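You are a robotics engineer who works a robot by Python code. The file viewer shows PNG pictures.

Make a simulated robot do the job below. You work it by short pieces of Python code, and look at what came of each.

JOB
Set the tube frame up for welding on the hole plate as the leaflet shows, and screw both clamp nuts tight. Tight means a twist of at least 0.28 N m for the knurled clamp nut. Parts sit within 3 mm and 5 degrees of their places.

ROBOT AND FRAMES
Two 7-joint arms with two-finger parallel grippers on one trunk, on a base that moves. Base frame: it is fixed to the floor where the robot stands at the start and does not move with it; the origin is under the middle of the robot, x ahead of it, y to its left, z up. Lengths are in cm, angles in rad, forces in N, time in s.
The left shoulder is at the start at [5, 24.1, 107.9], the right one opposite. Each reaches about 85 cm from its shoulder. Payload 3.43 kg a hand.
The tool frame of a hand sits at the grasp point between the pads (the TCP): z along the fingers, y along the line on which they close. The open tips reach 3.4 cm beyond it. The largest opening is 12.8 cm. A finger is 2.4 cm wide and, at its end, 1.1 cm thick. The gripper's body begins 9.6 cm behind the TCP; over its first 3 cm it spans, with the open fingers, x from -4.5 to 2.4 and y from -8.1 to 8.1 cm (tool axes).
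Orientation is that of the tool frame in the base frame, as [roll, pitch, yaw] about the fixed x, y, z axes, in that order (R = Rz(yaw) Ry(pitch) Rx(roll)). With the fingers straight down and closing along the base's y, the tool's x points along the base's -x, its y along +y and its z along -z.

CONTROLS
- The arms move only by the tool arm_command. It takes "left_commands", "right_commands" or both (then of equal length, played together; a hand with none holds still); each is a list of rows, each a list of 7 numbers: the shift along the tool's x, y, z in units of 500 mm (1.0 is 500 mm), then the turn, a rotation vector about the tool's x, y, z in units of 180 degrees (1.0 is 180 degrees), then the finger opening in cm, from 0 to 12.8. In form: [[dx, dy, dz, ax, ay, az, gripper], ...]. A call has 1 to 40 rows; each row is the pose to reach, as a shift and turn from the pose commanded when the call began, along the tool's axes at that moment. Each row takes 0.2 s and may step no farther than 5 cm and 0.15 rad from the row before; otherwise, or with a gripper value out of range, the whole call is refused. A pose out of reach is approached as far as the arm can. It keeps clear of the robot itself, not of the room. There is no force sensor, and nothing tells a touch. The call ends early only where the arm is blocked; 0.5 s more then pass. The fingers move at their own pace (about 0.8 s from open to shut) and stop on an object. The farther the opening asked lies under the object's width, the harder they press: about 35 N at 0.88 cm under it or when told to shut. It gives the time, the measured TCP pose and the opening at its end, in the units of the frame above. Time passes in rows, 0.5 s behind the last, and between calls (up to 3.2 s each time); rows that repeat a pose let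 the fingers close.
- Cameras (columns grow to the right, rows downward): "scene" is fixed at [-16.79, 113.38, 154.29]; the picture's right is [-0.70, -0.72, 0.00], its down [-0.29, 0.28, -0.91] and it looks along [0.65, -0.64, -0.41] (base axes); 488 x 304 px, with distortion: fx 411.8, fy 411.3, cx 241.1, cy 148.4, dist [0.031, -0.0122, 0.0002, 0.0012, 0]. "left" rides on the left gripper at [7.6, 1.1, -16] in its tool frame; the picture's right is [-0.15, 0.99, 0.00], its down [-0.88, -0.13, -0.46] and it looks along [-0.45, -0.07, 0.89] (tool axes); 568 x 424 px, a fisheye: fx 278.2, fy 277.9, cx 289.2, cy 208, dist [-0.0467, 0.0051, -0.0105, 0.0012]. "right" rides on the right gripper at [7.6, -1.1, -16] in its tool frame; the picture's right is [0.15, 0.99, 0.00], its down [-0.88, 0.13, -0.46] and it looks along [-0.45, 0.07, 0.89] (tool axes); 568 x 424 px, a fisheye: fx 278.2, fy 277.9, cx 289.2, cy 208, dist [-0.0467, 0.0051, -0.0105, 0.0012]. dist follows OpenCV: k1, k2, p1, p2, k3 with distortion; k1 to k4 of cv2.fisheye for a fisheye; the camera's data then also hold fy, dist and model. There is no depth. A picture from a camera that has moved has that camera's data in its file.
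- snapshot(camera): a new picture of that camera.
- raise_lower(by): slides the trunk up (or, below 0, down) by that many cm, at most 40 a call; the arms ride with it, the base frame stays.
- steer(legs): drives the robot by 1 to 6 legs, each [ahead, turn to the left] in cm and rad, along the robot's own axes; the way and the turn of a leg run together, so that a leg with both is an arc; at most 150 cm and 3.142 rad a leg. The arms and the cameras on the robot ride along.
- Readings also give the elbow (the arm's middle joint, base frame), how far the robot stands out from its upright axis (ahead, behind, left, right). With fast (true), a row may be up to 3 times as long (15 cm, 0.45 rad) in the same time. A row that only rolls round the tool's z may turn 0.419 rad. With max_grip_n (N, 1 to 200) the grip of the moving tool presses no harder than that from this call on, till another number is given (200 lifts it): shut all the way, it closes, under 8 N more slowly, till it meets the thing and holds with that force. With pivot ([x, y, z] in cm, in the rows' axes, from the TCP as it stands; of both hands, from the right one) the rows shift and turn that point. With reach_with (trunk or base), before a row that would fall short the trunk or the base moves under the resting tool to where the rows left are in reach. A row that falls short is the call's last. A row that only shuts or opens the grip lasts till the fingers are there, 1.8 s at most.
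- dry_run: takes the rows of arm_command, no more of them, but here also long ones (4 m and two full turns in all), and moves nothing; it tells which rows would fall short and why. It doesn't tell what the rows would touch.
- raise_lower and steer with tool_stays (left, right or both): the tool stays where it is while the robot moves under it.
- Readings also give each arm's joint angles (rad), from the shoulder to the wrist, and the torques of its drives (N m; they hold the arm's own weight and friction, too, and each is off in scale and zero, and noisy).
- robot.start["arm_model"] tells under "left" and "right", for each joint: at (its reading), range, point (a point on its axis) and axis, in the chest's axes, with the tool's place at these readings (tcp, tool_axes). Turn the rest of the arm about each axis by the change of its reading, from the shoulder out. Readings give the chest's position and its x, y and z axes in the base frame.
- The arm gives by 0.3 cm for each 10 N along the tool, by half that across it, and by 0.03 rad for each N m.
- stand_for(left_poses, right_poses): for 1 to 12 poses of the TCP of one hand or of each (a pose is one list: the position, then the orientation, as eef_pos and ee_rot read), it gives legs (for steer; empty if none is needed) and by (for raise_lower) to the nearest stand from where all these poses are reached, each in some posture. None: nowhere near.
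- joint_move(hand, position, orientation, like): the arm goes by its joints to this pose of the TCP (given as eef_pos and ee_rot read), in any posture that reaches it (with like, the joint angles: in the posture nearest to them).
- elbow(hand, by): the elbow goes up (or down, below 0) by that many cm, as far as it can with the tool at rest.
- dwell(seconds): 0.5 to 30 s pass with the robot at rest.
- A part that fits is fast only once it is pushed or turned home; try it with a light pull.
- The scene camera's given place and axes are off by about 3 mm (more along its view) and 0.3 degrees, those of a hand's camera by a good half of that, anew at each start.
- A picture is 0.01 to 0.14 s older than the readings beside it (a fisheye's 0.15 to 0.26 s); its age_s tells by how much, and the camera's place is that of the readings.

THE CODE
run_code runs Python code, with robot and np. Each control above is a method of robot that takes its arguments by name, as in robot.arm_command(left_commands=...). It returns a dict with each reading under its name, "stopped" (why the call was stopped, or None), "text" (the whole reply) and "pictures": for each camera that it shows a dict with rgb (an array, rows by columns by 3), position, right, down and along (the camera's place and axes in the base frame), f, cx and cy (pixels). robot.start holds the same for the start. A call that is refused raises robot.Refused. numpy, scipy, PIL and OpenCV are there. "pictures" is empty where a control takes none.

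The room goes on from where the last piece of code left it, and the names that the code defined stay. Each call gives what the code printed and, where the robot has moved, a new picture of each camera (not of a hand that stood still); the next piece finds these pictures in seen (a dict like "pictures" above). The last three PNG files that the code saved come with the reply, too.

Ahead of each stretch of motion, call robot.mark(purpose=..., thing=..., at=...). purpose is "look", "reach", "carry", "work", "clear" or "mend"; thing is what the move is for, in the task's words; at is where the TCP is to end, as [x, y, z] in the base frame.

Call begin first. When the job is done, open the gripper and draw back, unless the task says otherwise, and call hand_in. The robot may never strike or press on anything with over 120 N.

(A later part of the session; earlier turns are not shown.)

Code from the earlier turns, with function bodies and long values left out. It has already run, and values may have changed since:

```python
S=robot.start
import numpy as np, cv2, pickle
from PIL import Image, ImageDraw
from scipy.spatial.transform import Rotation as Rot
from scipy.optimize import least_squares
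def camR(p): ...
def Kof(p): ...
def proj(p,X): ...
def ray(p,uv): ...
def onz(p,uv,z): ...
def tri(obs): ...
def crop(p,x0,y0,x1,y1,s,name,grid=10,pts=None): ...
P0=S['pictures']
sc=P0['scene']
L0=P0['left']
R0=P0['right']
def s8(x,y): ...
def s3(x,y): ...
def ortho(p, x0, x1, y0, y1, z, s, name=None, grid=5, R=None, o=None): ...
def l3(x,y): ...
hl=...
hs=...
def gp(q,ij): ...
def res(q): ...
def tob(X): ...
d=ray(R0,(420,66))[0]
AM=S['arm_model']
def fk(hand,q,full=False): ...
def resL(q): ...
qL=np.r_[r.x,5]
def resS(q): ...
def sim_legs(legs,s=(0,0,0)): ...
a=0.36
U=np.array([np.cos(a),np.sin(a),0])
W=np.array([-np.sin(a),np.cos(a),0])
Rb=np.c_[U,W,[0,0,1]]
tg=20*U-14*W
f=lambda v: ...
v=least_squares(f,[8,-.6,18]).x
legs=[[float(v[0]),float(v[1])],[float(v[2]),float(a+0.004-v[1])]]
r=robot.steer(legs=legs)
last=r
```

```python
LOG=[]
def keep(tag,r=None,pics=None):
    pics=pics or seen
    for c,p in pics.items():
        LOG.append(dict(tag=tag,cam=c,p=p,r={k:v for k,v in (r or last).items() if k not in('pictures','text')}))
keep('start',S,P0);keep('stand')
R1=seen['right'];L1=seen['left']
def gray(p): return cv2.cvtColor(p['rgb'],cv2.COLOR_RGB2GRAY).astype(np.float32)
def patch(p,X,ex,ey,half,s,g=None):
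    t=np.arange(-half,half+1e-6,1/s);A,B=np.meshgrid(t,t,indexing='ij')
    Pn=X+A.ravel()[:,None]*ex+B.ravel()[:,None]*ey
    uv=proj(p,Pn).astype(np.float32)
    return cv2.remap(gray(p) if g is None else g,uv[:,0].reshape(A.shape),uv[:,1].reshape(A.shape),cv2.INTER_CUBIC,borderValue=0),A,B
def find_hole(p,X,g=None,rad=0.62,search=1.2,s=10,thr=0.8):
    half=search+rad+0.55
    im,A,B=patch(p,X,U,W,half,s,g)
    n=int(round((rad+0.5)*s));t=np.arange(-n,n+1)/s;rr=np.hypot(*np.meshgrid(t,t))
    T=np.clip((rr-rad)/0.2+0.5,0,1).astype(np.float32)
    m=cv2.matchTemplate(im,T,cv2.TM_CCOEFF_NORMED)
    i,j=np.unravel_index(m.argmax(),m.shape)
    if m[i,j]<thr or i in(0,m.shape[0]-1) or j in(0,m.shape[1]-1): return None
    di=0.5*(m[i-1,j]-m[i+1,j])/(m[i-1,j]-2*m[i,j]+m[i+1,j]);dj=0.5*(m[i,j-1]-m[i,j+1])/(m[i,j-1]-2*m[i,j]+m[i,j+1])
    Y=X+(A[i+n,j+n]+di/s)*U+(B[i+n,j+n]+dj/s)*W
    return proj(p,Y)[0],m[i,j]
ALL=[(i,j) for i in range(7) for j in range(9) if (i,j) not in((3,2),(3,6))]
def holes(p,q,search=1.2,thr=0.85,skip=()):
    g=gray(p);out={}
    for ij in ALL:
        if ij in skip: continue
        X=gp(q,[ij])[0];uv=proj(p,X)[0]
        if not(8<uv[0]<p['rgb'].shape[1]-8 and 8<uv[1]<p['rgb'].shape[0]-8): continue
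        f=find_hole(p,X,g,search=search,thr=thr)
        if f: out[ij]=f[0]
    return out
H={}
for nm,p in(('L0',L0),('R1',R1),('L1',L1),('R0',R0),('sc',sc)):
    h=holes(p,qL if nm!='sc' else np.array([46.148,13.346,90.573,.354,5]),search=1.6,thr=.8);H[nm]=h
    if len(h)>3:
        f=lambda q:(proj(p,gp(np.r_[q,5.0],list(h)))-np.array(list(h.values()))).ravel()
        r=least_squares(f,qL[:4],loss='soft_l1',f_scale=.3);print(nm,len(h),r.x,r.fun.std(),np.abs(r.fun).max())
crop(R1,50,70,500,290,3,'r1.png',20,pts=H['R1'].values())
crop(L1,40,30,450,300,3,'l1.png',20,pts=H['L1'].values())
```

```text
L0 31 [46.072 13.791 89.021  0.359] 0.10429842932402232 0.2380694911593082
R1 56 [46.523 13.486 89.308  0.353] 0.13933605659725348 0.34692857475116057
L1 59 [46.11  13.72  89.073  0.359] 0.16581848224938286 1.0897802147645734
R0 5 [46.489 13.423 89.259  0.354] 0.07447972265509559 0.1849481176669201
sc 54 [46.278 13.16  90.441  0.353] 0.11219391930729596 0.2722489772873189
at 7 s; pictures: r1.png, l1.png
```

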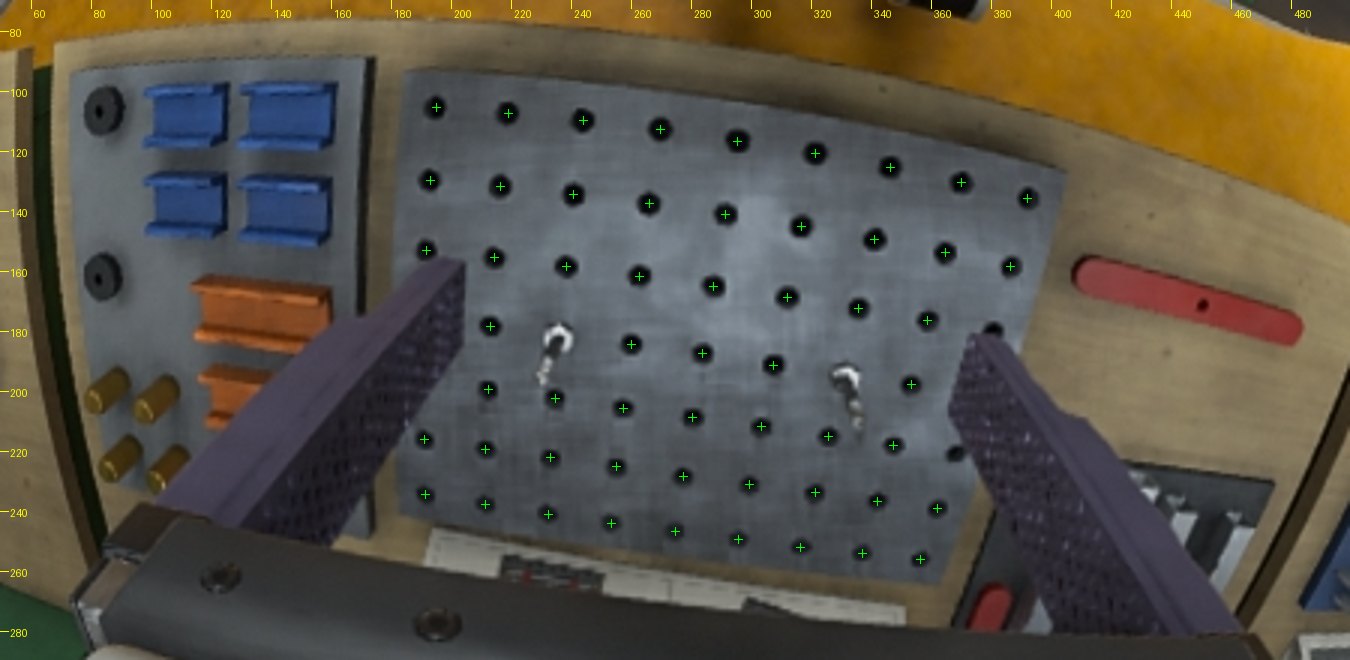

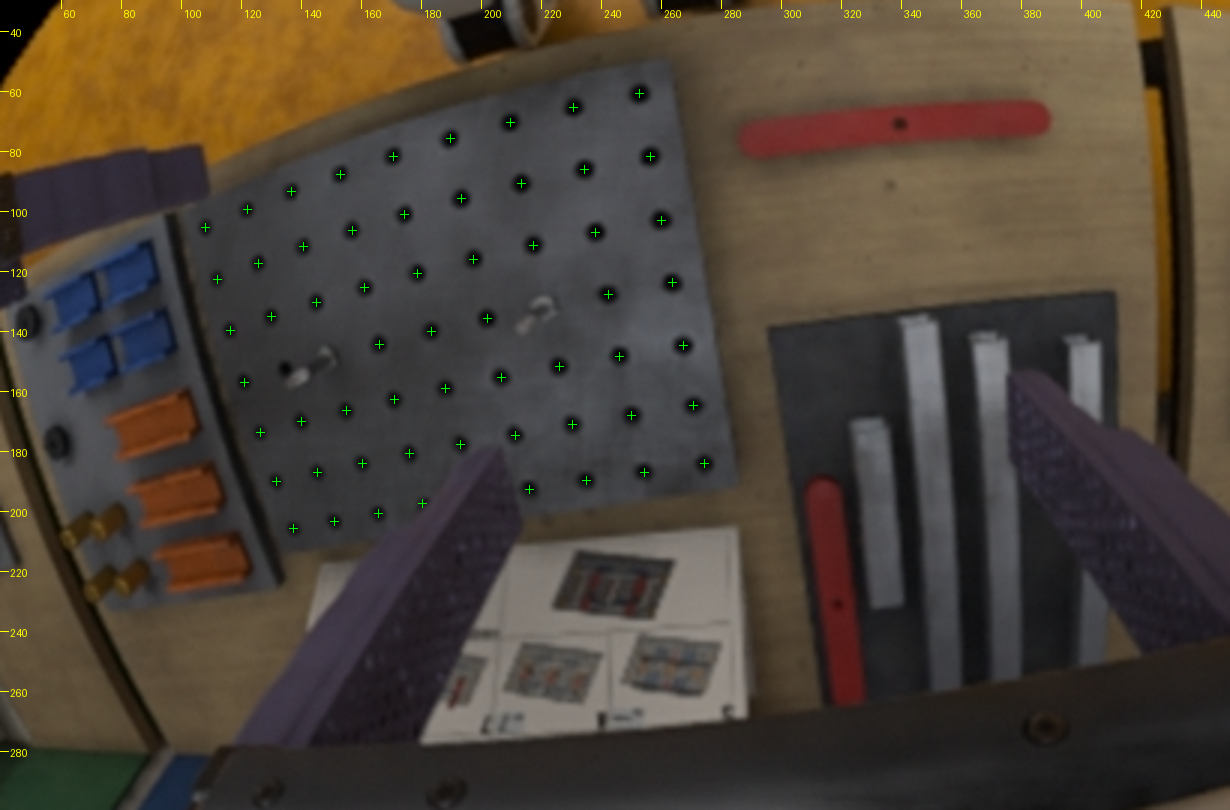

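```python
def cpx(x0,y0,s): return lambda x,y:(x0+(x+.5)/s-.5,y0+(y+.5)/s-.5)
c1=cpx(40,30,3);c2=cpx(50,70,3)
X,e=tri([(L1,c1(737,527)),(R1,c2(905,607)),(sc,(222,171.8))]);print(tob(X),e);BL=X
X,e=tri([(L1,c1(322,565)),(R1,c2(433,530))]);print(tob(X),e);BR=X
for uv,w in(((170+118/9,60+325/9),tob(BL)[0,1]),((170+635/9,60+95/9),tob(BR)[0,1])):
    d=ray(sc,uv)[0];t=(w-sc['position']@W)/(d@W);print(tob(sc['position']+d*t))
for nm,l,r_ in (('nut1',c1(27,321),c2(103,111)),('nut2',c1(57,442),c2(102,277)),('barhole',c1(900,124),c2(1202,305))):
    X,e=tri([(L1,l),(R1,r_)]);print(nm,tob(X),e)
ortho(R1,40,90,-80,-35,90,20,'o1.png',R=Rb,o=np.zeros(3))
ortho(L1,40,105,-5,42,88.5,15,'o2.png',R=Rb,o=np.zeros(3))
```

```text
[[85.164 -2.401 87.352]] [array([-2.1,  1. ]), array([1.8, 0.4]), array([0.2, 0.9])]
[[ 84.13  -44.591  85.464]] [array([-0.4,  0.8]), array([ 0.6, -0.9])]
[[ 99.596  -2.401 113.576]]
[[ 97.776 -44.591 113.554]]
nut1 [[ 48.171 -74.844  88.16 ]] [array([-0.2,  0.5]), array([ 0.4, -0.6])]
nut2 [[ 62.846 -76.372  87.656]] [array([-0.3,  0.6]), array([ 0.6, -0.7])]
barhole [[53.226 15.556 86.479]] [array([-0.3,  1.1]), array([ 0.6, -0.8])]
at 7 s; pictures: o1.png, o2.png
```

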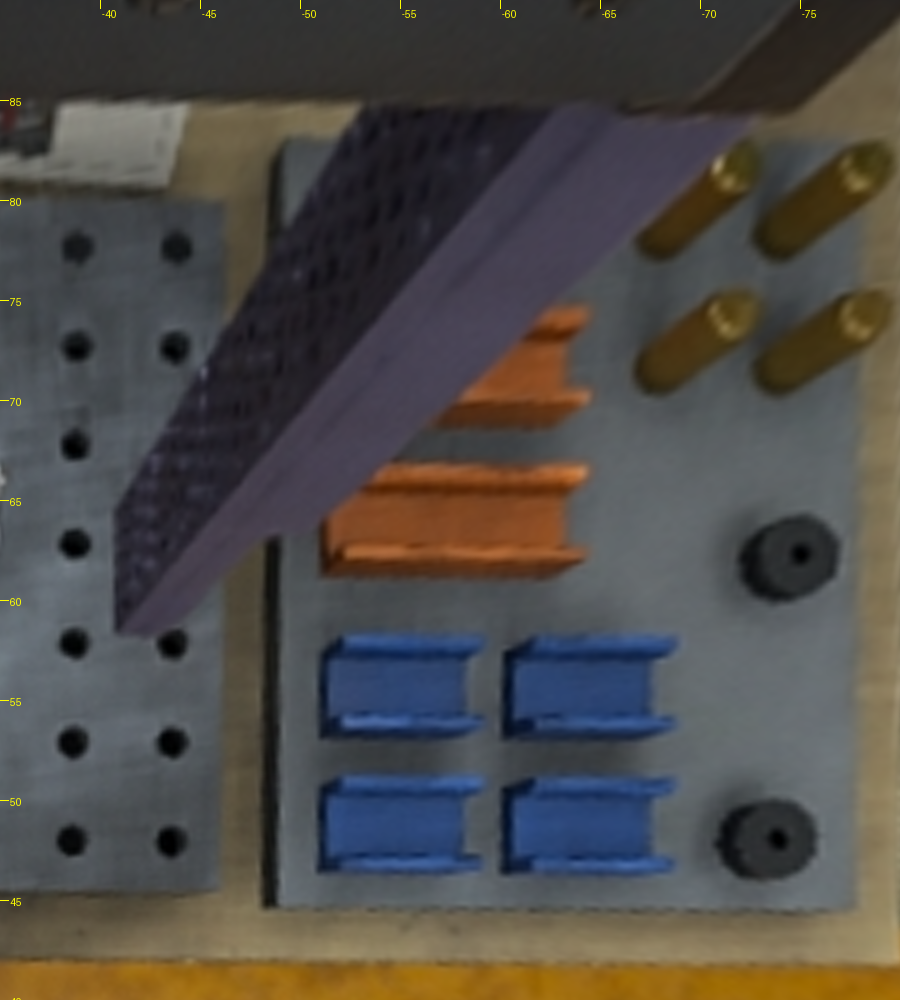

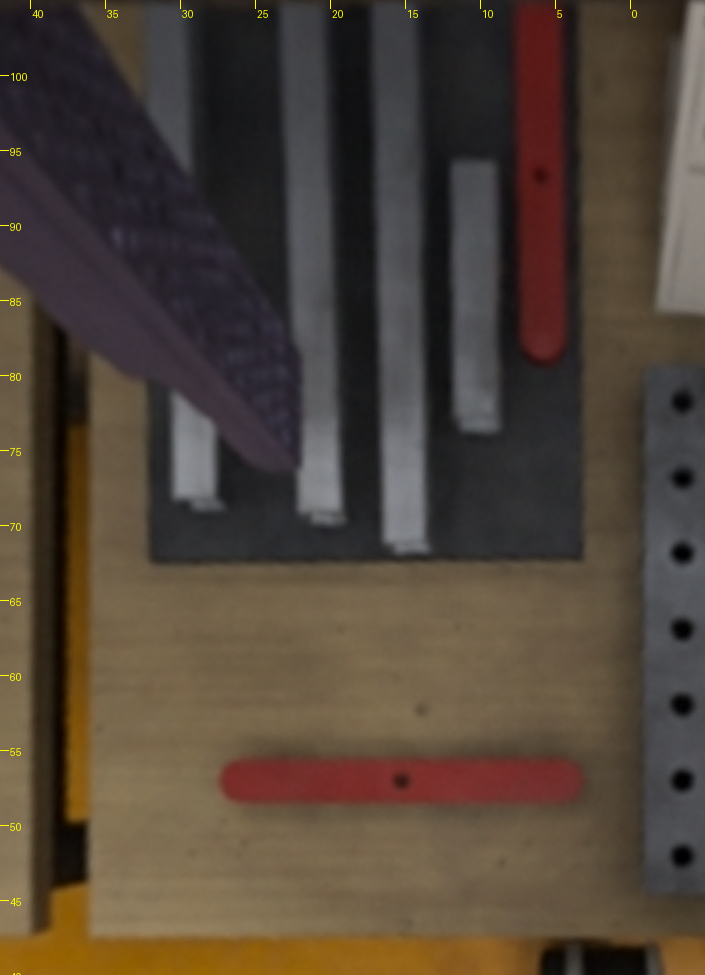

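```python
from scipy.spatial.transform import Slerp
Z=np.array([0,0,1.])
def B2W(b): return Rb@np.array(b,float)
def W2B(x): return Rb.T@np.array(x,float)
def Rtool(yaw=0,lean=0,side=0):
    # degrees; yaw about vertical from the bench axis, lean: fingers tip away from the camera's side
    return Rot.from_euler('z',a+np.radians(yaw)).as_matrix()@np.diag([-1.,1,-1])@Rot.from_euler('y',-np.radians(lean)).as_matrix()@Rot.from_euler('x',np.radians(side)).as_matrix()
def meas(hand,r=None):
    r=r or last
    return np.array(r[hand+'_eef_pos'],float),Rot.from_euler('xyz',r[hand+'_ee_rot']).as_matrix()
CMD={h:list(meas(h))+[12.8] for h in('left','right')}
def dense(p0,R0,g0,wps,blend):
    P=[np.array(p0,float)]+[np.array(w[0],float) for w in wps];Rs=[R0]+[w[1] for w in wps];G=[g0]+[w[2] for w in wps]
    n=len(P);L=[np.linalg.norm(P[i+1]-P[i]) for i in range(n-1)]
    sl=Slerp(np.arange(n),Rot.from_matrix(np.array(Rs)))
    ts=np.linspace(0,n-1,200*(n-1)+1)
    pos=np.array([np.interp(ts,np.arange(n),[p[k] for p in P]) for k in range(3)]).T
    for i in range(1,n-1):
        b=wps[i-1][3] if len(wps[i-1])>3 else blend
        if b<=0 or L[i-1]<1e-6 or L[i]<1e-6: continue
        f0=min(b/L[i-1],.5);f1=min(b/L[i],.5)
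        A=P[i]+(P[i-1]-P[i])*f0;C=P[i]+(P[i+1]-P[i])*f1
        m=(ts>=i-f0)&(ts<=i+f1);t=np.where(ts[m]<i,(ts[m]-(i-f0))/f0*.5,.5+(ts[m]-i)/f1*.5)[:,None]
        pos[m]=(1-t)**2*A+2*t*(1-t)*P[i]+t*t*C
    return pos,sl(ts),np.interp(ts,np.arange(n),G)
def plan(hand,wps,v=4.0,w=0.13,blend=4,vend=None,vstart=None,start=None,nmin=1):
    p0,R0,g0=start or CMD[hand]
    pos,rots,gs=dense(p0,R0,g0,wps,blend)
    dl=np.linalg.norm(np.diff(pos,axis=0),axis=1);da=(rots[:-1].inv()*rots[1:]).magnitude()
    s=np.r_[0,np.cumsum(dl)];tot=s[-1]
    vend=vend or min(v,1.2);vstart=vstart or min(v,1.5)
    sm=(s[1:]+s[:-1])/2
    vv=np.minimum(v,np.minimum(np.sqrt(vstart**2+2*1.2*sm),np.sqrt(vend**2+2*0.8*(tot-sm))))
    dt=np.maximum(np.maximum(dl/vv,da/w),1e-6);T=np.r_[0,np.cumsum(dt)]
    n=max(nmin,int(np.ceil(T[-1]-1e-3)));tt=np.linspace(0,T[-1],n+1)[1:]
    idx=np.interp(tt,T,np.arange(len(T)));sl=Slerp(np.arange(len(T)),rots)
    return [(np.array([np.interp(i,np.arange(len(T)),pos[:,k]) for k in range(3)]),sl(min(i,len(T)-1)).as_matrix(),float(np.interp(i,np.arange(len(T)),gs))) for i in idx]
def rows_of(hand,poses):
    p0,R0,_=CMD[hand]
    return [list(map(float,np.r_[R0.T@(p-p0)/50,Rot.from_matrix(R0.T@R).as_rotvec()/np.pi,np.clip(g,0,12.8)])) for p,R,g in poses]
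def show(r):
    for h in('left','right'):
        p,R=meas(h,r);e=Rot.from_matrix(R@CMD[h][1].T).as_rotvec()
        print(h,'B',W2B(p).round(2),'err',W2B(p-CMD[h][0]).round(2),'rot err',(Rb.T@e).round(3),'grip',r[h+'_gripper_width'],'q',r[h+'_joint angles'],'tau',r[h+'_joint torques'])
    print('t',r['time'],'stopped',r['stopped'],'chest',r['chest position'])
def run(left=None,right=None,dry=False,quiet=False,**kw):
    global last
    n=max(len(left or []),len(right or []));args={}
    seq={h:(ps+[ps[-1]]*(n-len(ps))) for h,ps in(('left',left),('right',right)) if ps}
    if dry:
        r=robot.dry_run(**{h+'_commands':rows_of(h,ps[:40] if n<=40 else [ps[int(round(i))] for i in np.linspace(0,n-1,40)]) for h,ps in seq.items()});print(n,'rows:',r['text']);return r
    for k in range(0,n,40):
        r=robot.arm_command(**{h+'_commands':rows_of(h,ps[k:k+40]) for h,ps in seq.items()},**kw);last=r
        for h,ps in seq.items(): CMD[h]=list(ps[k:k+40][-1])
        if r['stopped']: print('STOPPED',r['text']);break
    if not quiet: show(r)
    return r
def mark(purpose,thing,p): robot.mark(purpose=purpose,thing=thing,at=[float(round(x,1)) for x in p])
def fakecam(hand,p,R,ref=None):
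    ref=ref or dict(left=(L1,'left'),right=(R1,'right'))[hand][0]
    pm,Rm=REF[hand];c=dict(ref);c['position']=p+R@Rm.T@(ref['position']-pm)
    for k in('right','down','along'): c[k]=R@Rm.T@ref[k]
    return c
REF={h:meas(h) for h in('left','right')}
LBL=B2W([84.5,-2.4,86.6]);LX=-W;LY=B2W([14.5,0,26.5]);LY/=np.linalg.norm(LY);LN=np.cross(LX,LY);print(W2B(LN))
def simleaf(c,name):
    im=Image.fromarray(R1['rgb']).resize((1136,848));d=ImageDraw.Draw(im)
    def box(x0,y0,x1,y1,col):
        t=np.linspace(0,1,10);pts=np.r_[np.c_[x0+(x1-x0)*t,y0+0*t],np.c_[x1+0*t,y0+(y1-y0)*t],np.c_[x1+(x0-x1)*t,y1+0*t],np.c_[x0+0*t,y1+(y0-y1)*t]]
        uv=proj(c,LBL+pts[:,:1]*LX+pts[:,1:]*LY)*2;d.line([tuple(x) for x in uv],fill=col,width=2)
    box(0,0,42,30,(255,255,255))
    for i in range(4):
        box(1+10*i,9.5,11+10*i,18,(0,255,0));box(1+10*i,18,11+10*i,26.5,(255,255,0) if i else (255,0,0))
    box(6,1,16,9,(0,255,255));box(26,1,36,9,(255,0,255))
    im.save(name)
Rl=Rtool(0,60);cam=LBL+24*LX+15*LY+29*LN
pl=cam-Rl@np.array([7.6,-1.1,-16]);print(W2B(pl),(pl+3.4*Rl[:,2]-LBL)@LN)
simleaf(fakecam('right',pl,Rl),'sim.png')
ps=plan('right',[(pl,Rl,12.8)]);run(right=ps,dry=True)
```

```text
[-0.877  0.     0.48 ]
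[ 83.916 -25.3   112.261] 9.430839644892
12 rows: every row is in reach
at 7 s; pictures: scene, sim.png
```

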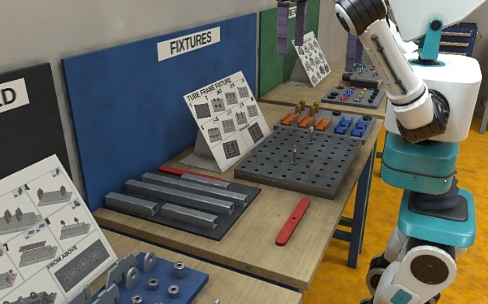

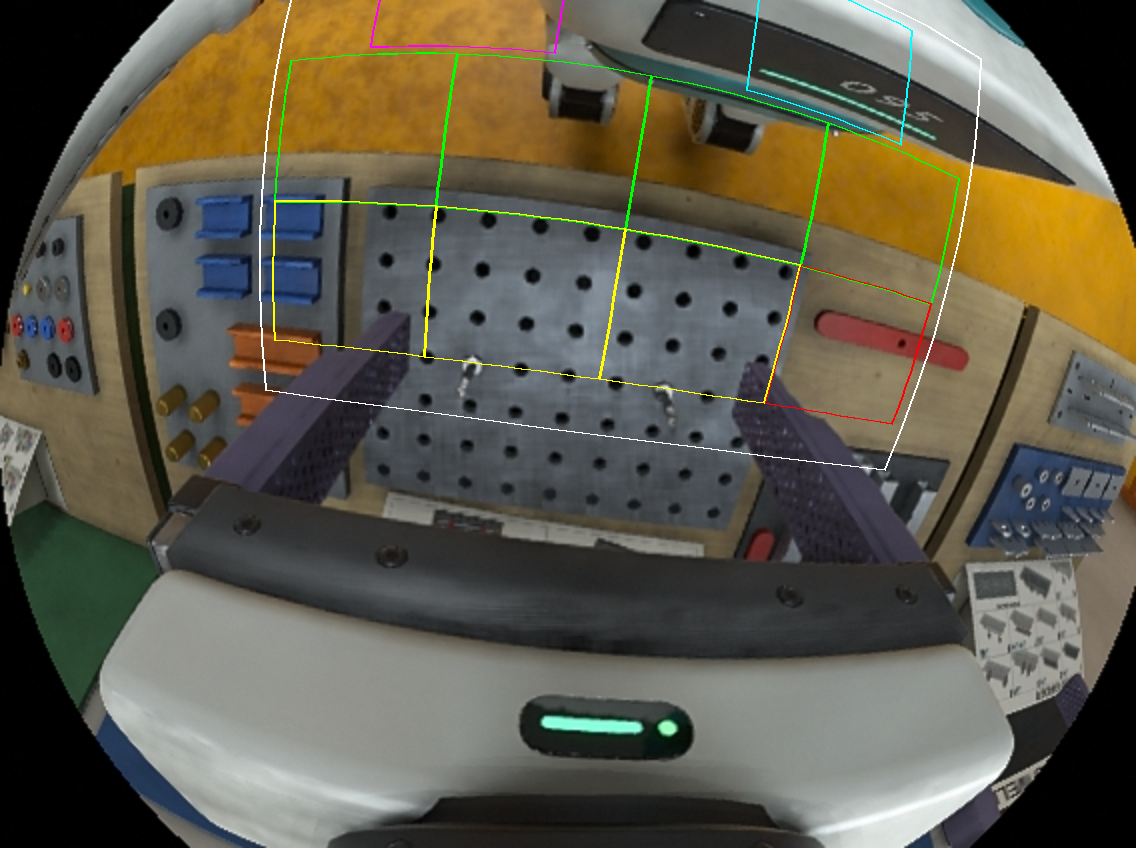

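```python
Rl=Rtool(0,48);cam=LBL+29*LX+13*LY+28*LN
pl=cam-Rl@np.array([7.6,-1.1,-16]);print(W2B(pl),(pl+3.4*Rl[:,2]-LBL)@LN)
simleaf(fakecam('right',pl,Rl),'sim.png')
ps=plan('right',[(pl,Rl,12.8)]);run(right=ps,dry=True)
```

```text
[ 83.153 -30.3   106.387] 7.371243308632
13 rows: every row is in reach
at 7 s; pictures: scene, sim.png
```

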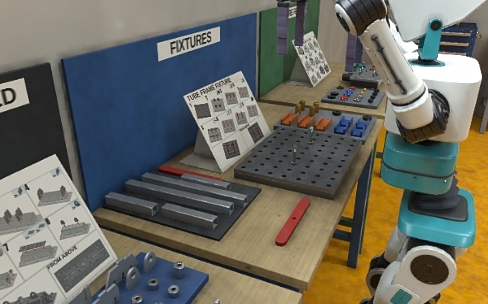

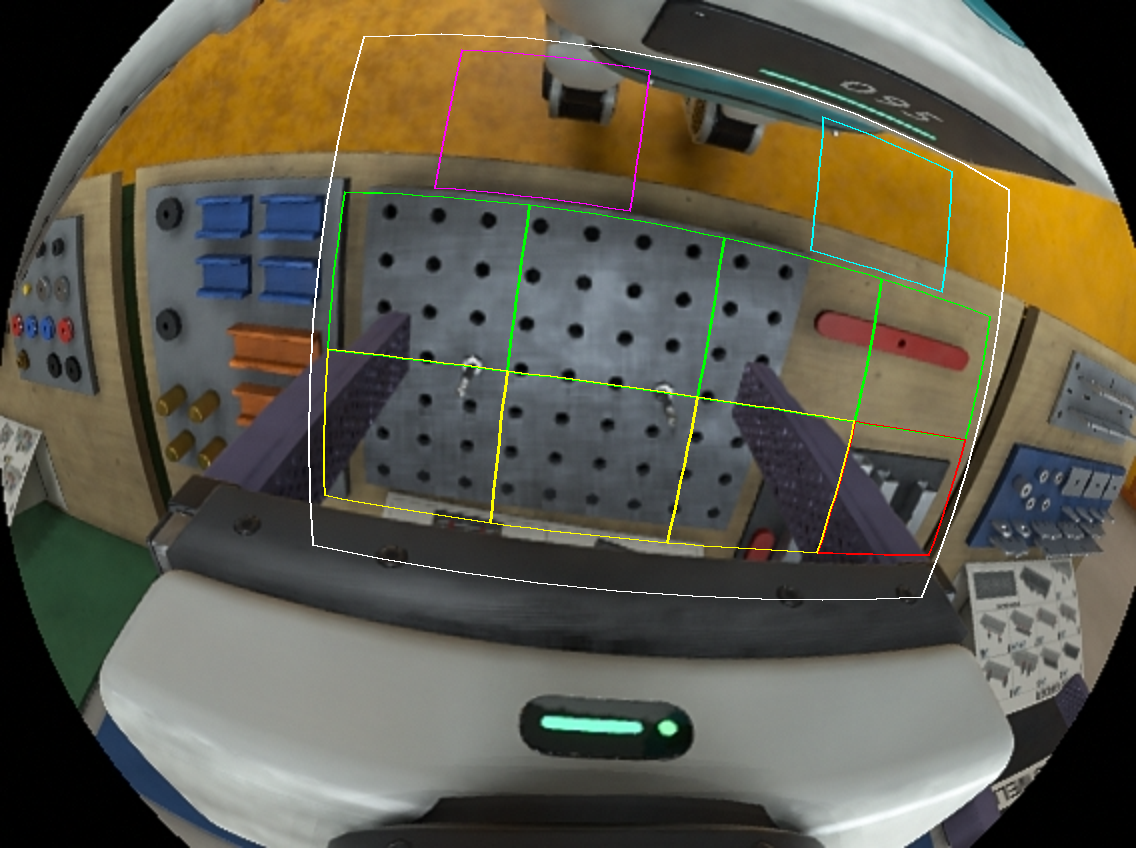

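```python
Rl=Rtool(0,51);cam=LBL+27.5*LX+13*LY+27.5*LN
pl=cam-Rl@np.array([7.6,-1.1,-16]);print(W2B(pl),(pl+3.4*Rl[:,2]-LBL)@LN)
mark("look","leaflet",pl)
r=run(right=plan('right',[(pl,Rl,12.8)]))
```

```text
[ 83.833 -28.8   107.042] 7.052764826285615
left B [ 60.79   2.75 135.74] err [0.01 0.03 0.  ] rot err [0. 0. 0.] grip 12.82 q [2.623, 0.368, -1.993, 1.124, -0.696, 2.009, -2.4] tau [10.09, -0.77, 3.75, -3.95, -0.07, 0.11, 0.06]
right B [ 84.01 -28.79 107.16] err [0.18 0.01 0.12] rot err [0.004 0.002 0.005] grip 12.81 q [1.819, 0.63, -1.822, 1.77, -2.269, 1.115, -1.766] tau [14.58, 0.04, 7.34, -0.87, -0.78, -0.06, 0.1]
t 10.3 stopped None chest [23.73, -5.92, 119.95]
at 10 s; pictures: scene, right
```

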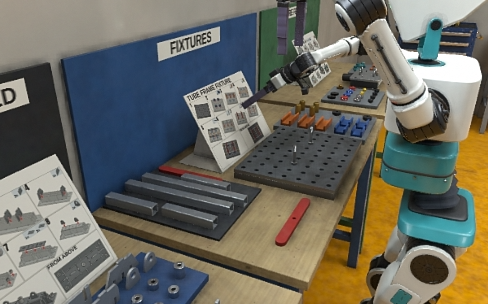

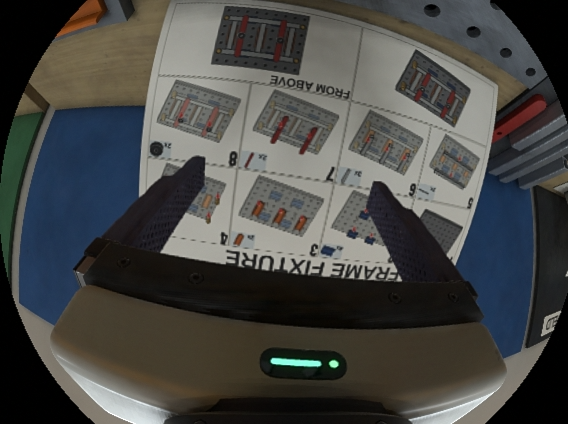

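```python
def snap(cam,n=1):
    ps=[robot.snapshot(camera=cam) for i in range(n)]
    p=dict(ps[-1]['pictures'][cam]);p['rgb']=np.mean([x['pictures'][cam]['rgb'] for x in ps],axis=0).round().astype(np.uint8);return p
s_=robot.snapshot(camera='right');print(s_.keys(),s_['text'])
R2=snap('right',6);keep('leaf',pics={'right':R2})
def rect(p,o,ex,ey,x0,x1,y0,y1,s,name,gain=1.5):
    xs=np.arange(x0,x1,1/s);ys=np.arange(y1,y0,-1/s);XX,YY=np.meshgrid(xs,ys)
    uv=proj(p,o+XX.ravel()[:,None]*ex+YY.ravel()[:,None]*ey).astype(np.float32)
    im=cv2.remap(p['rgb'],uv[:,0].reshape(XX.shape),uv[:,1].reshape(XX.shape),cv2.INTER_LANCZOS4)
    Image.fromarray(np.clip(im*gain,0,255).astype(np.uint8)).save(name)
rect(R2,LBL,LX,LY,-1,44,-2,30,32,'a.png')
rect(R2,LBL,LX,LY,24,40,-2,10,80,'b.png',2.2)
rect(R2,LBL,LX,LY,3,19,-2,10,80,'c.png',2.2)
```

```text
dict_keys(['stopped', 'text', 'taken', 'pictures']) taken
at 10 s; pictures: a.png, b.png, c.png
```

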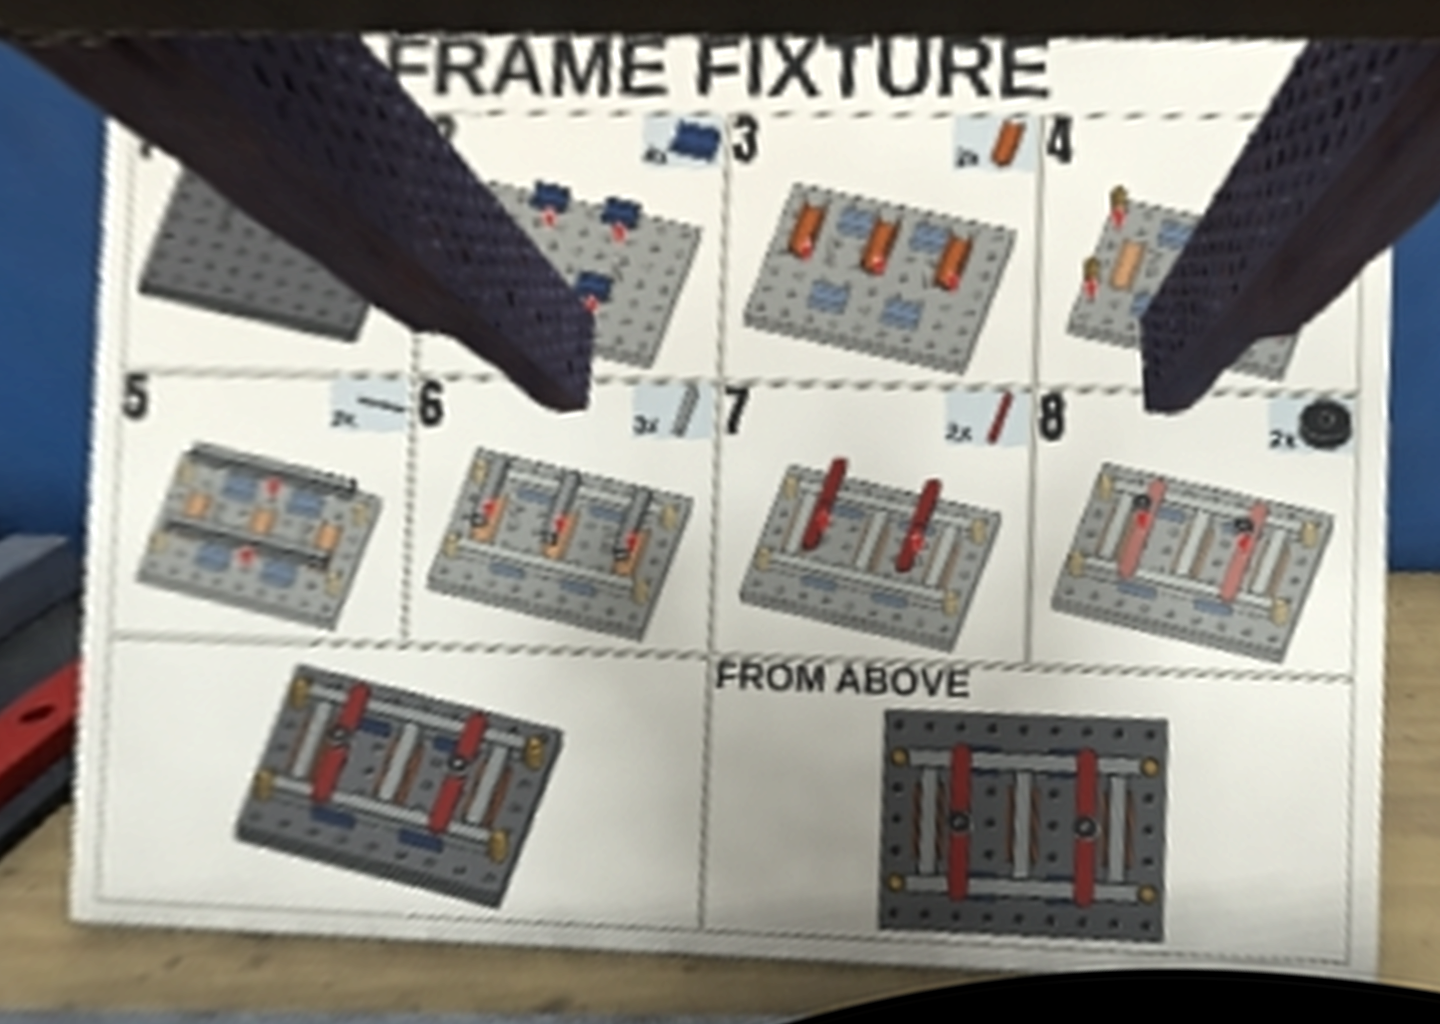

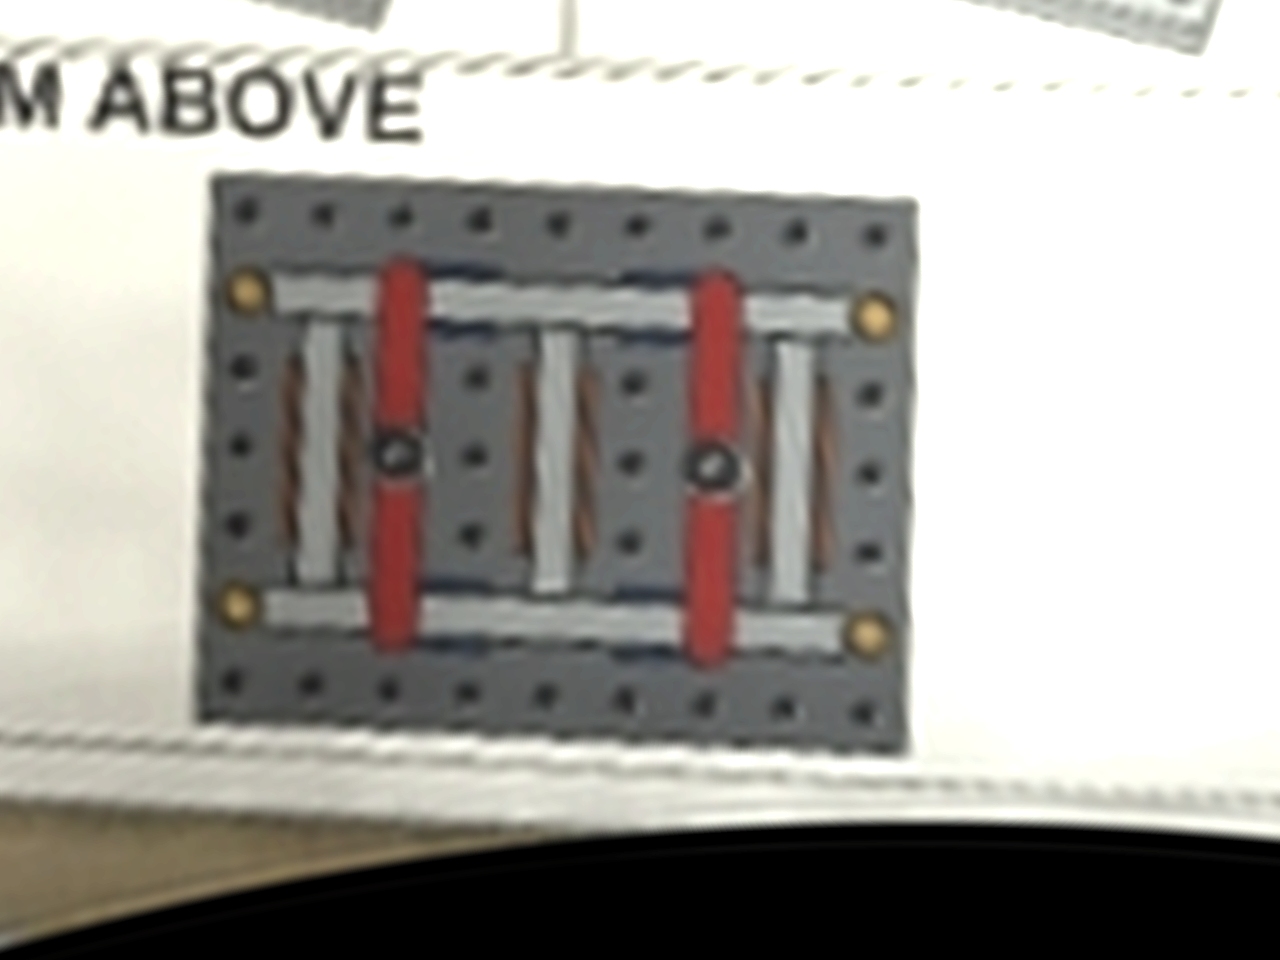

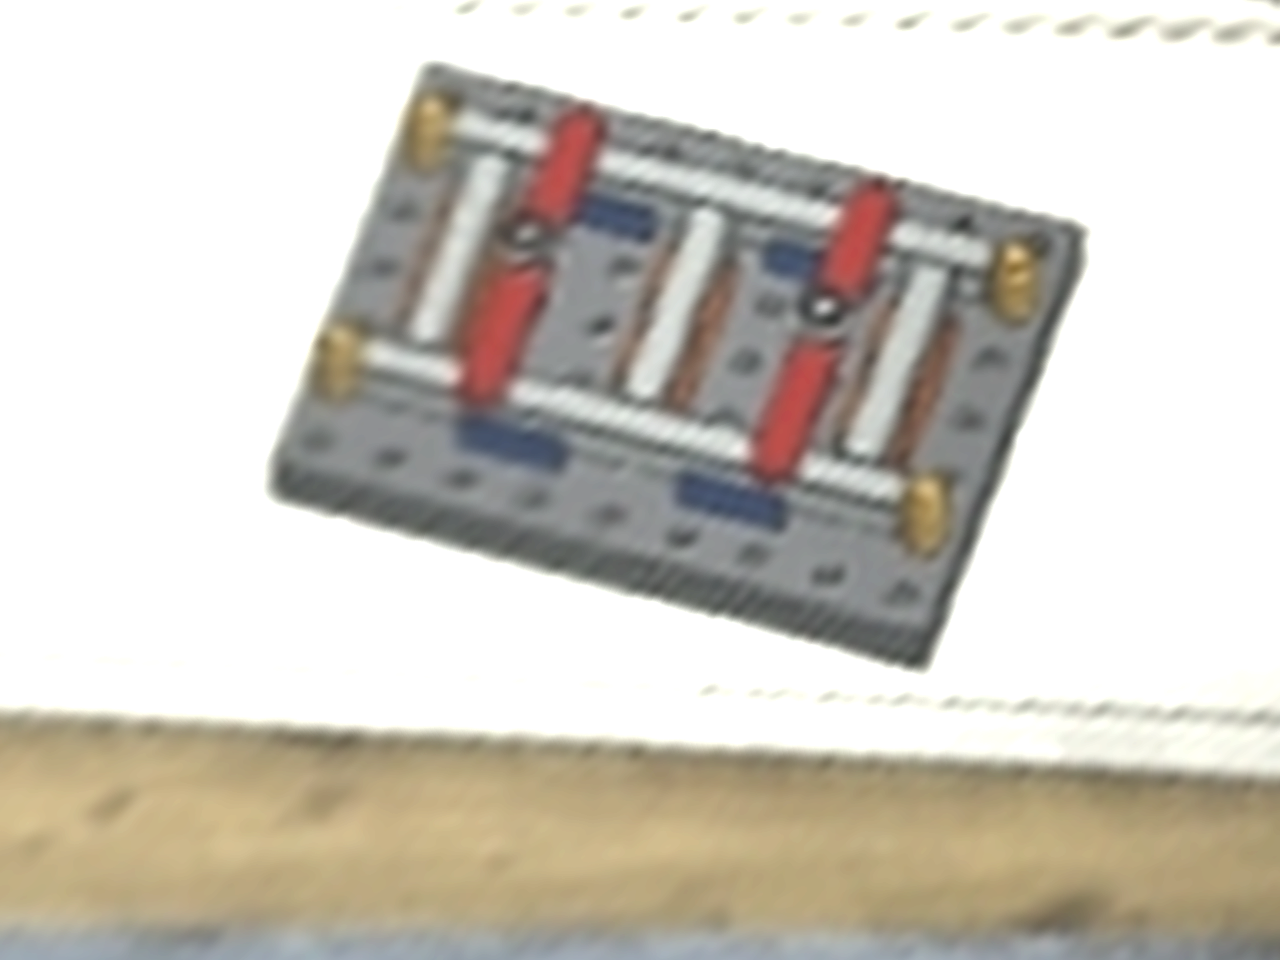

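```python
ph=B2W([55.5,-54.5,102]);Rh=Rtool(-90)
ps=plan('right',[(B2W([68,-42,110]),Rtool(-42,22),11,12),(ph,Rh,9)],w=0.14)
r=run(right=ps,dry=True)
if 'every row' in r['text']:
    mark("reach","blue saddle",ph);run(right=ps)
```

```text
14 rows: every row is in reach
left B [ 60.89   2.69 135.72] err [ 0.12 -0.03 -0.02] rot err [ 0.    -0.     0.002] grip 12.82 q [2.623, 0.367, -1.991, 1.117, -0.696, 2.012, -2.402] tau [10.7, -0.88, 3.58, -3.66, -0.09, 0.11, 0.07]
right B [ 55.66 -54.47 101.98] err [ 0.16  0.03 -0.02] rot err [ 0.003 -0.005  0.003] grip 9.0 q [1.897, 1.489, -1.717, 2.047, -1.464, 1.712, -1.009] tau [7.46, -3.09, 6.39, -0.69, 0.1, 0.02, 0.03]
t 13.5 stopped None chest [23.6, -5.8, 119.77]
at 13 s; pictures: scene, right
```

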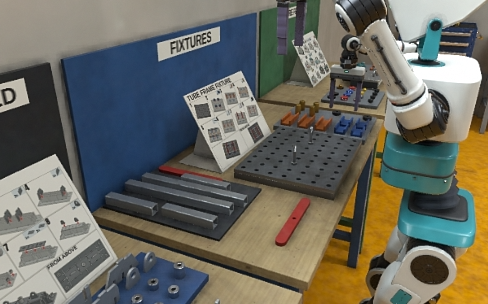

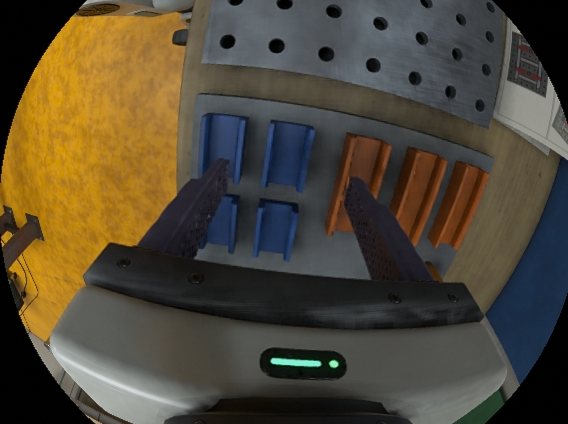

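```python
R3=snap('right',4);keep('hover1',pics={'right':R3})
PL=np.array([46.3,13.6,89.15,0.356,5.0])
OBS=[]  # (cam, picture, holes)
def addobs(cam,p,h): OBS.append((cam,p,h))
for nm,c,p in(('L0','left',L0),('L1','left',L1),('R0','right',R0),('R1','right',R1)): addobs(c,p,H[nm])
for p in(R2,R3):
    h=holes(p,PL,search=.8,thr=.85);print(len(h),list(h));addobs('right',p,h)
def adj(p,d):
    # d: shift (3) and rotation vector (3) in the camera's own axes
    R=camR(p);c=dict(p);c['position']=p['position']+R.T@d[:3];R2_=(R.T@Rot.from_rotvec(d[3:6]).as_matrix()).T
    c['right'],c['down'],c['along']=R2_;return c
HE={'left':np.zeros(6),'right':np.zeros(6)}
def bundle(verbose=True):
    global PL
    n=len(OBS)
    def f(x):
        q=np.r_[x[:4],5.0];he={'left':x[4:10],'right':x[10:16]};out=[]
        for k,(c,p,h) in enumerate(OBS):
            d=x[16+6*k:22+6*k];cc=adj(adj(p,he[c]),d)
            out.append((proj(cc,gp(q,list(h)))-np.array(list(h.values()))).ravel()/0.15)
            out.append(d/np.array([.06]*3+[.001]*3))
        for c in he: out.append(he[c]/np.array([.15]*3+[.003]*3))
        return np.concatenate(out)
    r=least_squares(f,np.r_[PL[:4],HE['left'],HE['right'],np.zeros(6*n)],loss='soft_l1',f_scale=2,x_scale='jac')
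    x=r.x;PL=np.r_[x[:4],5.0];HE['left']=x[4:10];HE['right']=x[10:16]
    sd=np.sqrt(np.diag(np.linalg.inv(r.jac.T@r.jac)))
    if verbose:
        print('plate',PL.round(4),sd[:4]);print('HE L',x[4:7],x[7:10]*1e3,'R',x[10:13],x[13:16]*1e3,'sd',sd[10:13],sd[13:16]*1e3,'rms',r.fun.std())
        for k in range(max(0,n-8),n): print(k,OBS[k][0],len(OBS[k][2]),x[16+6*k:19+6*k],x[19+6*k:22+6*k]*1e3)
    return [adj(adj(p,HE[c]),x[16+6*k:22+6*k]) for k,(c,p,h) in enumerate(OBS)]
CC=bundle()
crop(R3,190,90,400,275,6,'a.png',10)
crop(R1,85,85,175,220,9,'b.png',10)
```

```text
0 []
0 []
Traceback (most recent call last):
  File "code15", line 32, in <module>
    CC=bundle()
  File "code15", line 25, in bundle
    r=least_squares(f,np.r_[PL[:4],HE['left'],HE['right'],np.zeros(6*n)],loss='soft_l1',f_scale=2,x_scale='jac')
  File "code15", line 21, in f
    out.append((proj(cc,gp(q,list(h)))-np.array(list(h.values()))).ravel()/0.15)
                ~~~~~~~~~~~~~~~~~~~~~~^~~~~~~~~~~~~~~~~~~~~~~~~~~
ValueError: operands could not be broadcast together with shapes (0,2) (0,)
at 13 s; pictures: none, as the robot has not moved
```

```python
del OBS[4:]
ortho(R3,42,85,-70,-32,89.15,30,'a.png',R=Rb,o=np.zeros(3),grid=1)
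print(W2B(gp(PL,[(0,8)])[0]))
crop(R3,190,90,400,275,6,'b.png',10)
```

```text
[ 47.963 -43.582  89.15 ]
at 13 s; pictures: a.png, b.png
```

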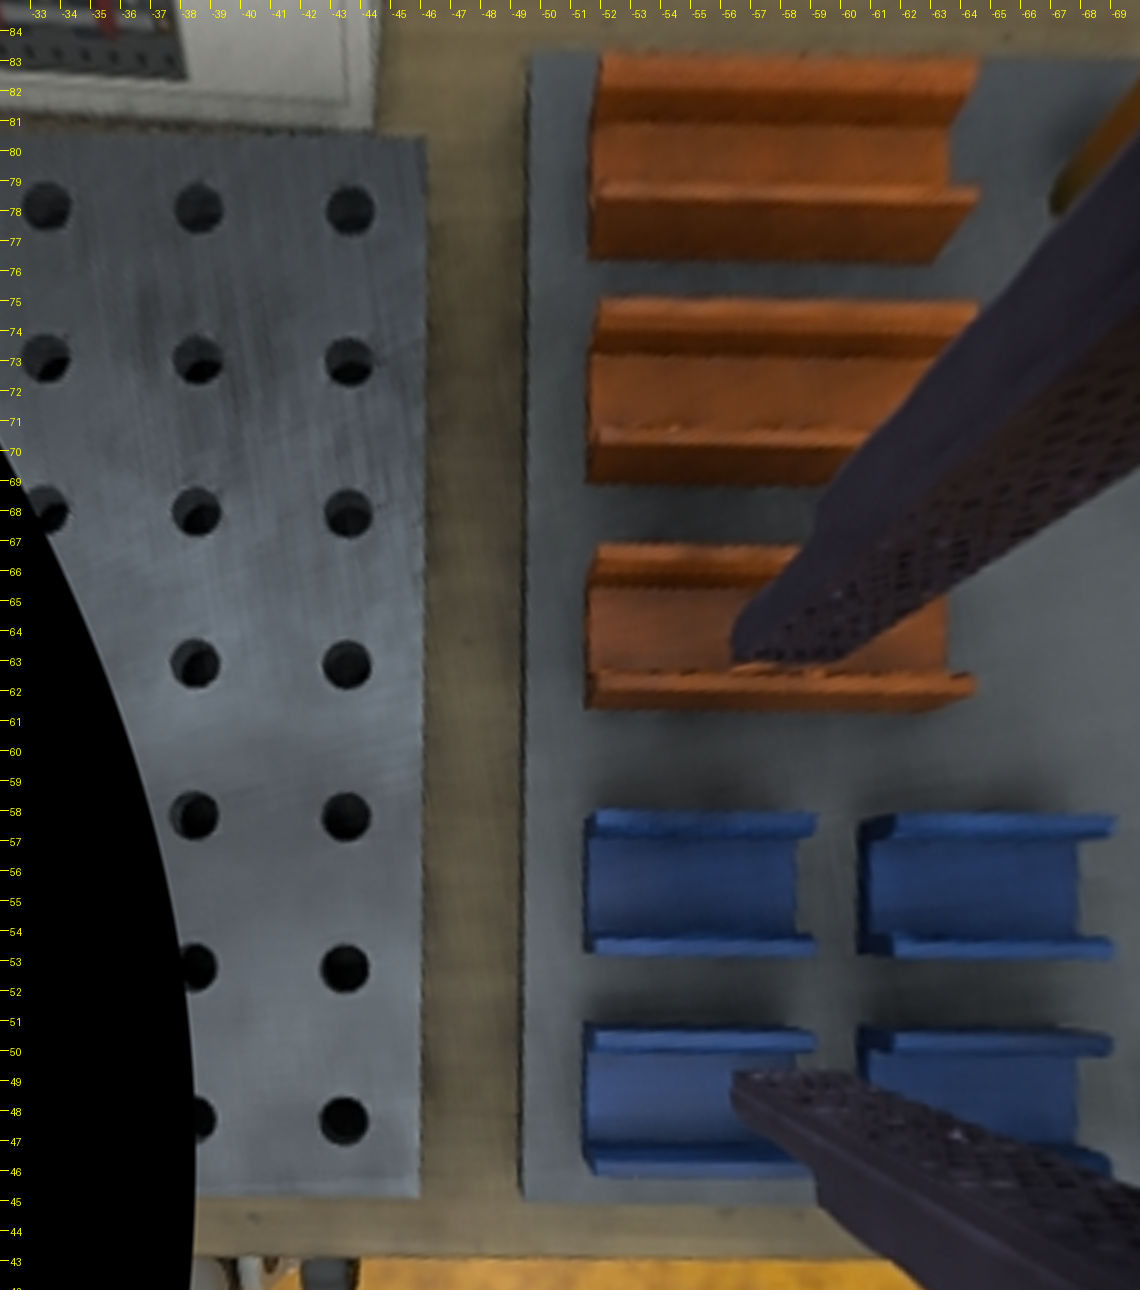

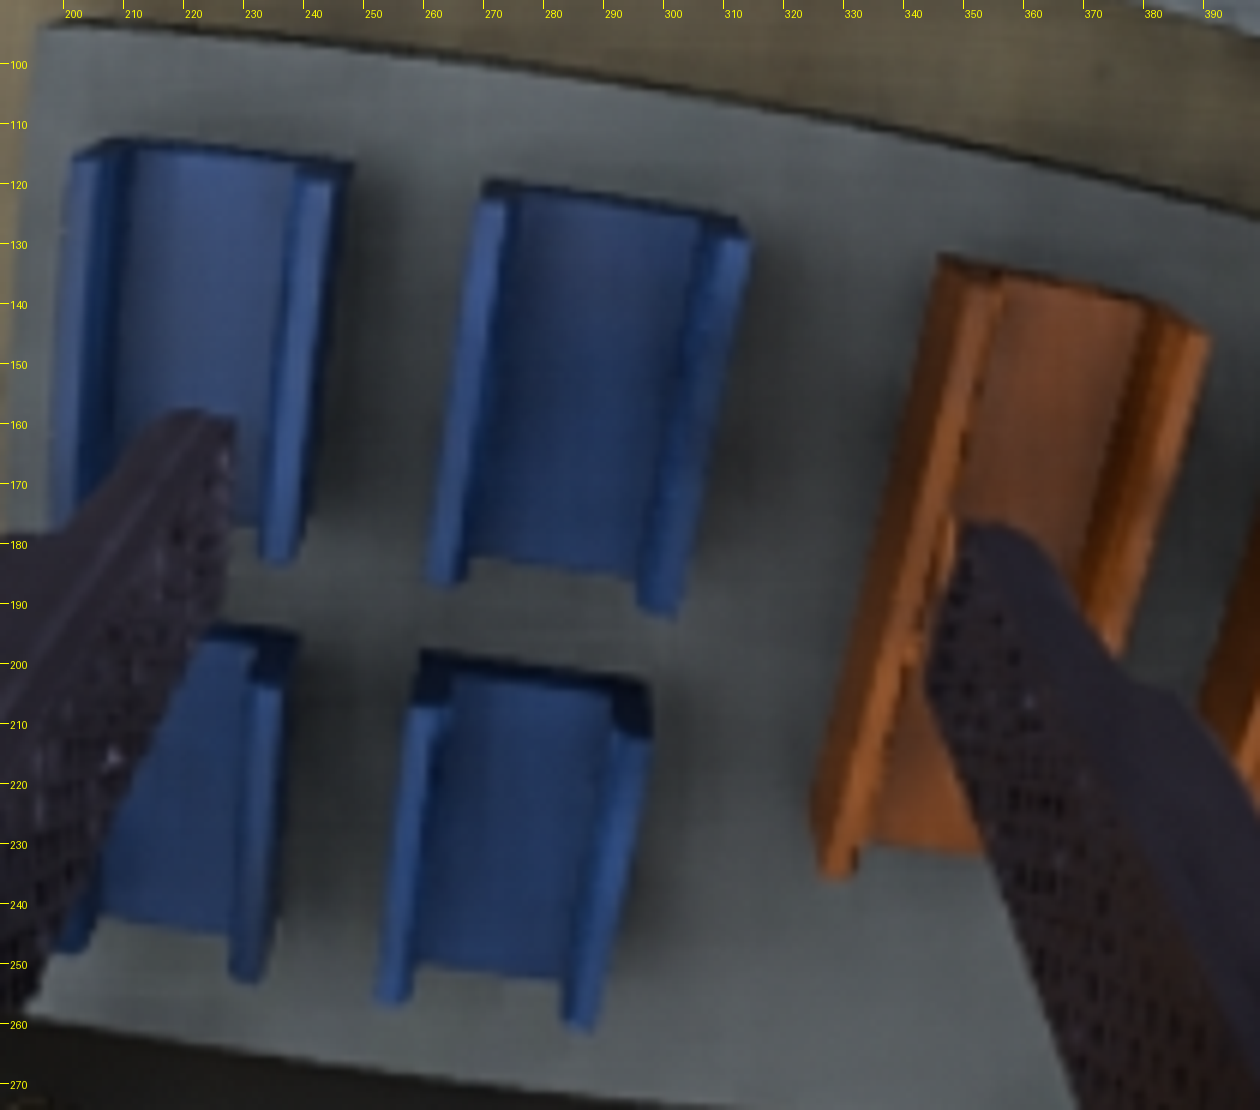

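```python
def samp(p,Pn,g):
    sh=Pn.shape[:-1];uv=proj(p,Pn.reshape(-1,3)).astype(np.float32)
    v=cv2.remap(g,uv[:,0].reshape(sh[0],-1),uv[:,1].reshape(sh[0],-1),cv2.INTER_CUBIC)
    return v.reshape(sh+v.shape[2:])
def circ(p,X,g,rad=0.8,win=0.3,sign=1,n=36,ex=None,ey=None,it=2,fixr=False,angs=None):
    ex=U if ex is None else ex;ey=W if ey is None else ey
    th=np.linspace(0,2*np.pi,n,endpoint=False) if angs is None else np.array(angs);X=np.array(X,float);r0=rad
    for k in range(it):
        rr=np.linspace(rad-win,rad+win,31);D=np.cos(th)[:,None]*ex+np.sin(th)[:,None]*ey
        v=samp(p,X+rr[None,:,None]*D[:,None,:],g);gr=np.gradient(v,axis=1)
        gr=gr*sign if sign else np.abs(gr)
        if gr.ndim==3: gr=np.linalg.norm(gr,axis=2)
        gr=cv2.GaussianBlur(gr.astype(np.float32),(5,1),1.0)
        pk=gr.max(1);wg=np.clip(gr-0.6*pk[:,None],0,None);re=(wg*rr).sum(1)/np.maximum(wg.sum(1),1e-9)
        ok=(pk>0.15*np.median(pk))&(pk>0)&(wg[:,0]==0)&(wg[:,-1]==0)
        if ok.sum()<len(th)*.5: return None
        pts=np.c_[np.cos(th),np.sin(th)][ok]*re[ok,None]
        s=least_squares(lambda x:np.r_[np.hypot(*(pts-x[:2]).T)-x[2],(x[2]-r0)*(100 if fixr else .01)],[0,0,rad],loss='cauchy',f_scale=.02)
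        X=X+s.x[0]*ex+s.x[1]*ey;rad=s.x[2]
    return X,rad,np.median(np.abs(s.fun)),np.mean(np.abs(s.fun)<.05)*ok.mean()
def holes2(p,q=None,search=.5,skip=(),only=None,minq=.75):
    q=PL if q is None else q
    g=gray(p);out={};rs=[]
    for ij in (only or ALL):
        if ij in skip: continue
        X=gp(q,[ij])[0];uv=proj(p,X+np.array([[0,0,0],[1.1,0,0],[-1.1,0,0],[0,1.1,0],[0,-1.1,0]]))
        if uv[:,0].min()<2 or uv[:,0].max()>p['rgb'].shape[1]-3 or uv[:,1].min()<2 or uv[:,1].max()>p['rgb'].shape[0]-3: continue
        if p['model']=='fisheye' and np.hypot(uv[0,0]-p['cx'],uv[0,1]-p['cy'])>265: continue
        f=find_hole(p,X,g,rad=.8,search=search,thr=.7)
        if not f: continue
        c=circ(p,onz(p,f[0],q[2])[0],g)
        if c and abs(c[1]-.81)<.07 and c[3]>minq: out[ij]=proj(p,c[0])[0];rs.append(c[1])
    holes2.r=np.mean(rs) if rs else 0
    return out
OBS=[]
for c,p in(('left',L0),('left',L1),('right',R0),('right',R1),('right',R2),('right',R3)):
    h=holes2(p,search=.9);print(c,len(h),holes2.r)
    if len(h)>2: addobs(c,p,h)
CC=bundle()
for (c,p,h),cc in zip(OBS,CC):
    e=proj(cc,gp(PL,list(h)))-np.array(list(h.values()));print(c,len(h),e.std(),np.abs(e).max())
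```

```text
left 0 0
left 0 0
right 5 0.7684517111255628
right 27 0.7660004897136575
right 1 0.8200955423811266
right 14 0.8120834671471949
plate [46.375 13.728 89.499  0.354  5.   ] [0.12  0.068 0.159 0.002]
HE L [-0.  0.  0.] [-0. -0.  0.] R [ 0.168 -0.068 -0.034] [-2.329  2.354 -0.024] sd [0.073 0.102 0.141] [1.365 1.428 1.999] rms 0.6350320573717143
0 right 5 [ 0.023 -0.003 -0.007] [ 0.002  0.377 -0.004]
1 right 27 [-0.013 -0.002 -0.034] [ 0.514 -0.174 -0.145]
2 right 14 [ 0.014 -0.006  0.036] [-0.798  0.047  0.146]
right 5 0.08544034913626405 0.16736557417431186
right 27 0.11803829783927929 0.2705892475808582
right 14 0.07866121045851743 0.16948713873830457
at 13 s; pictures: none, as the robot has not moved
```

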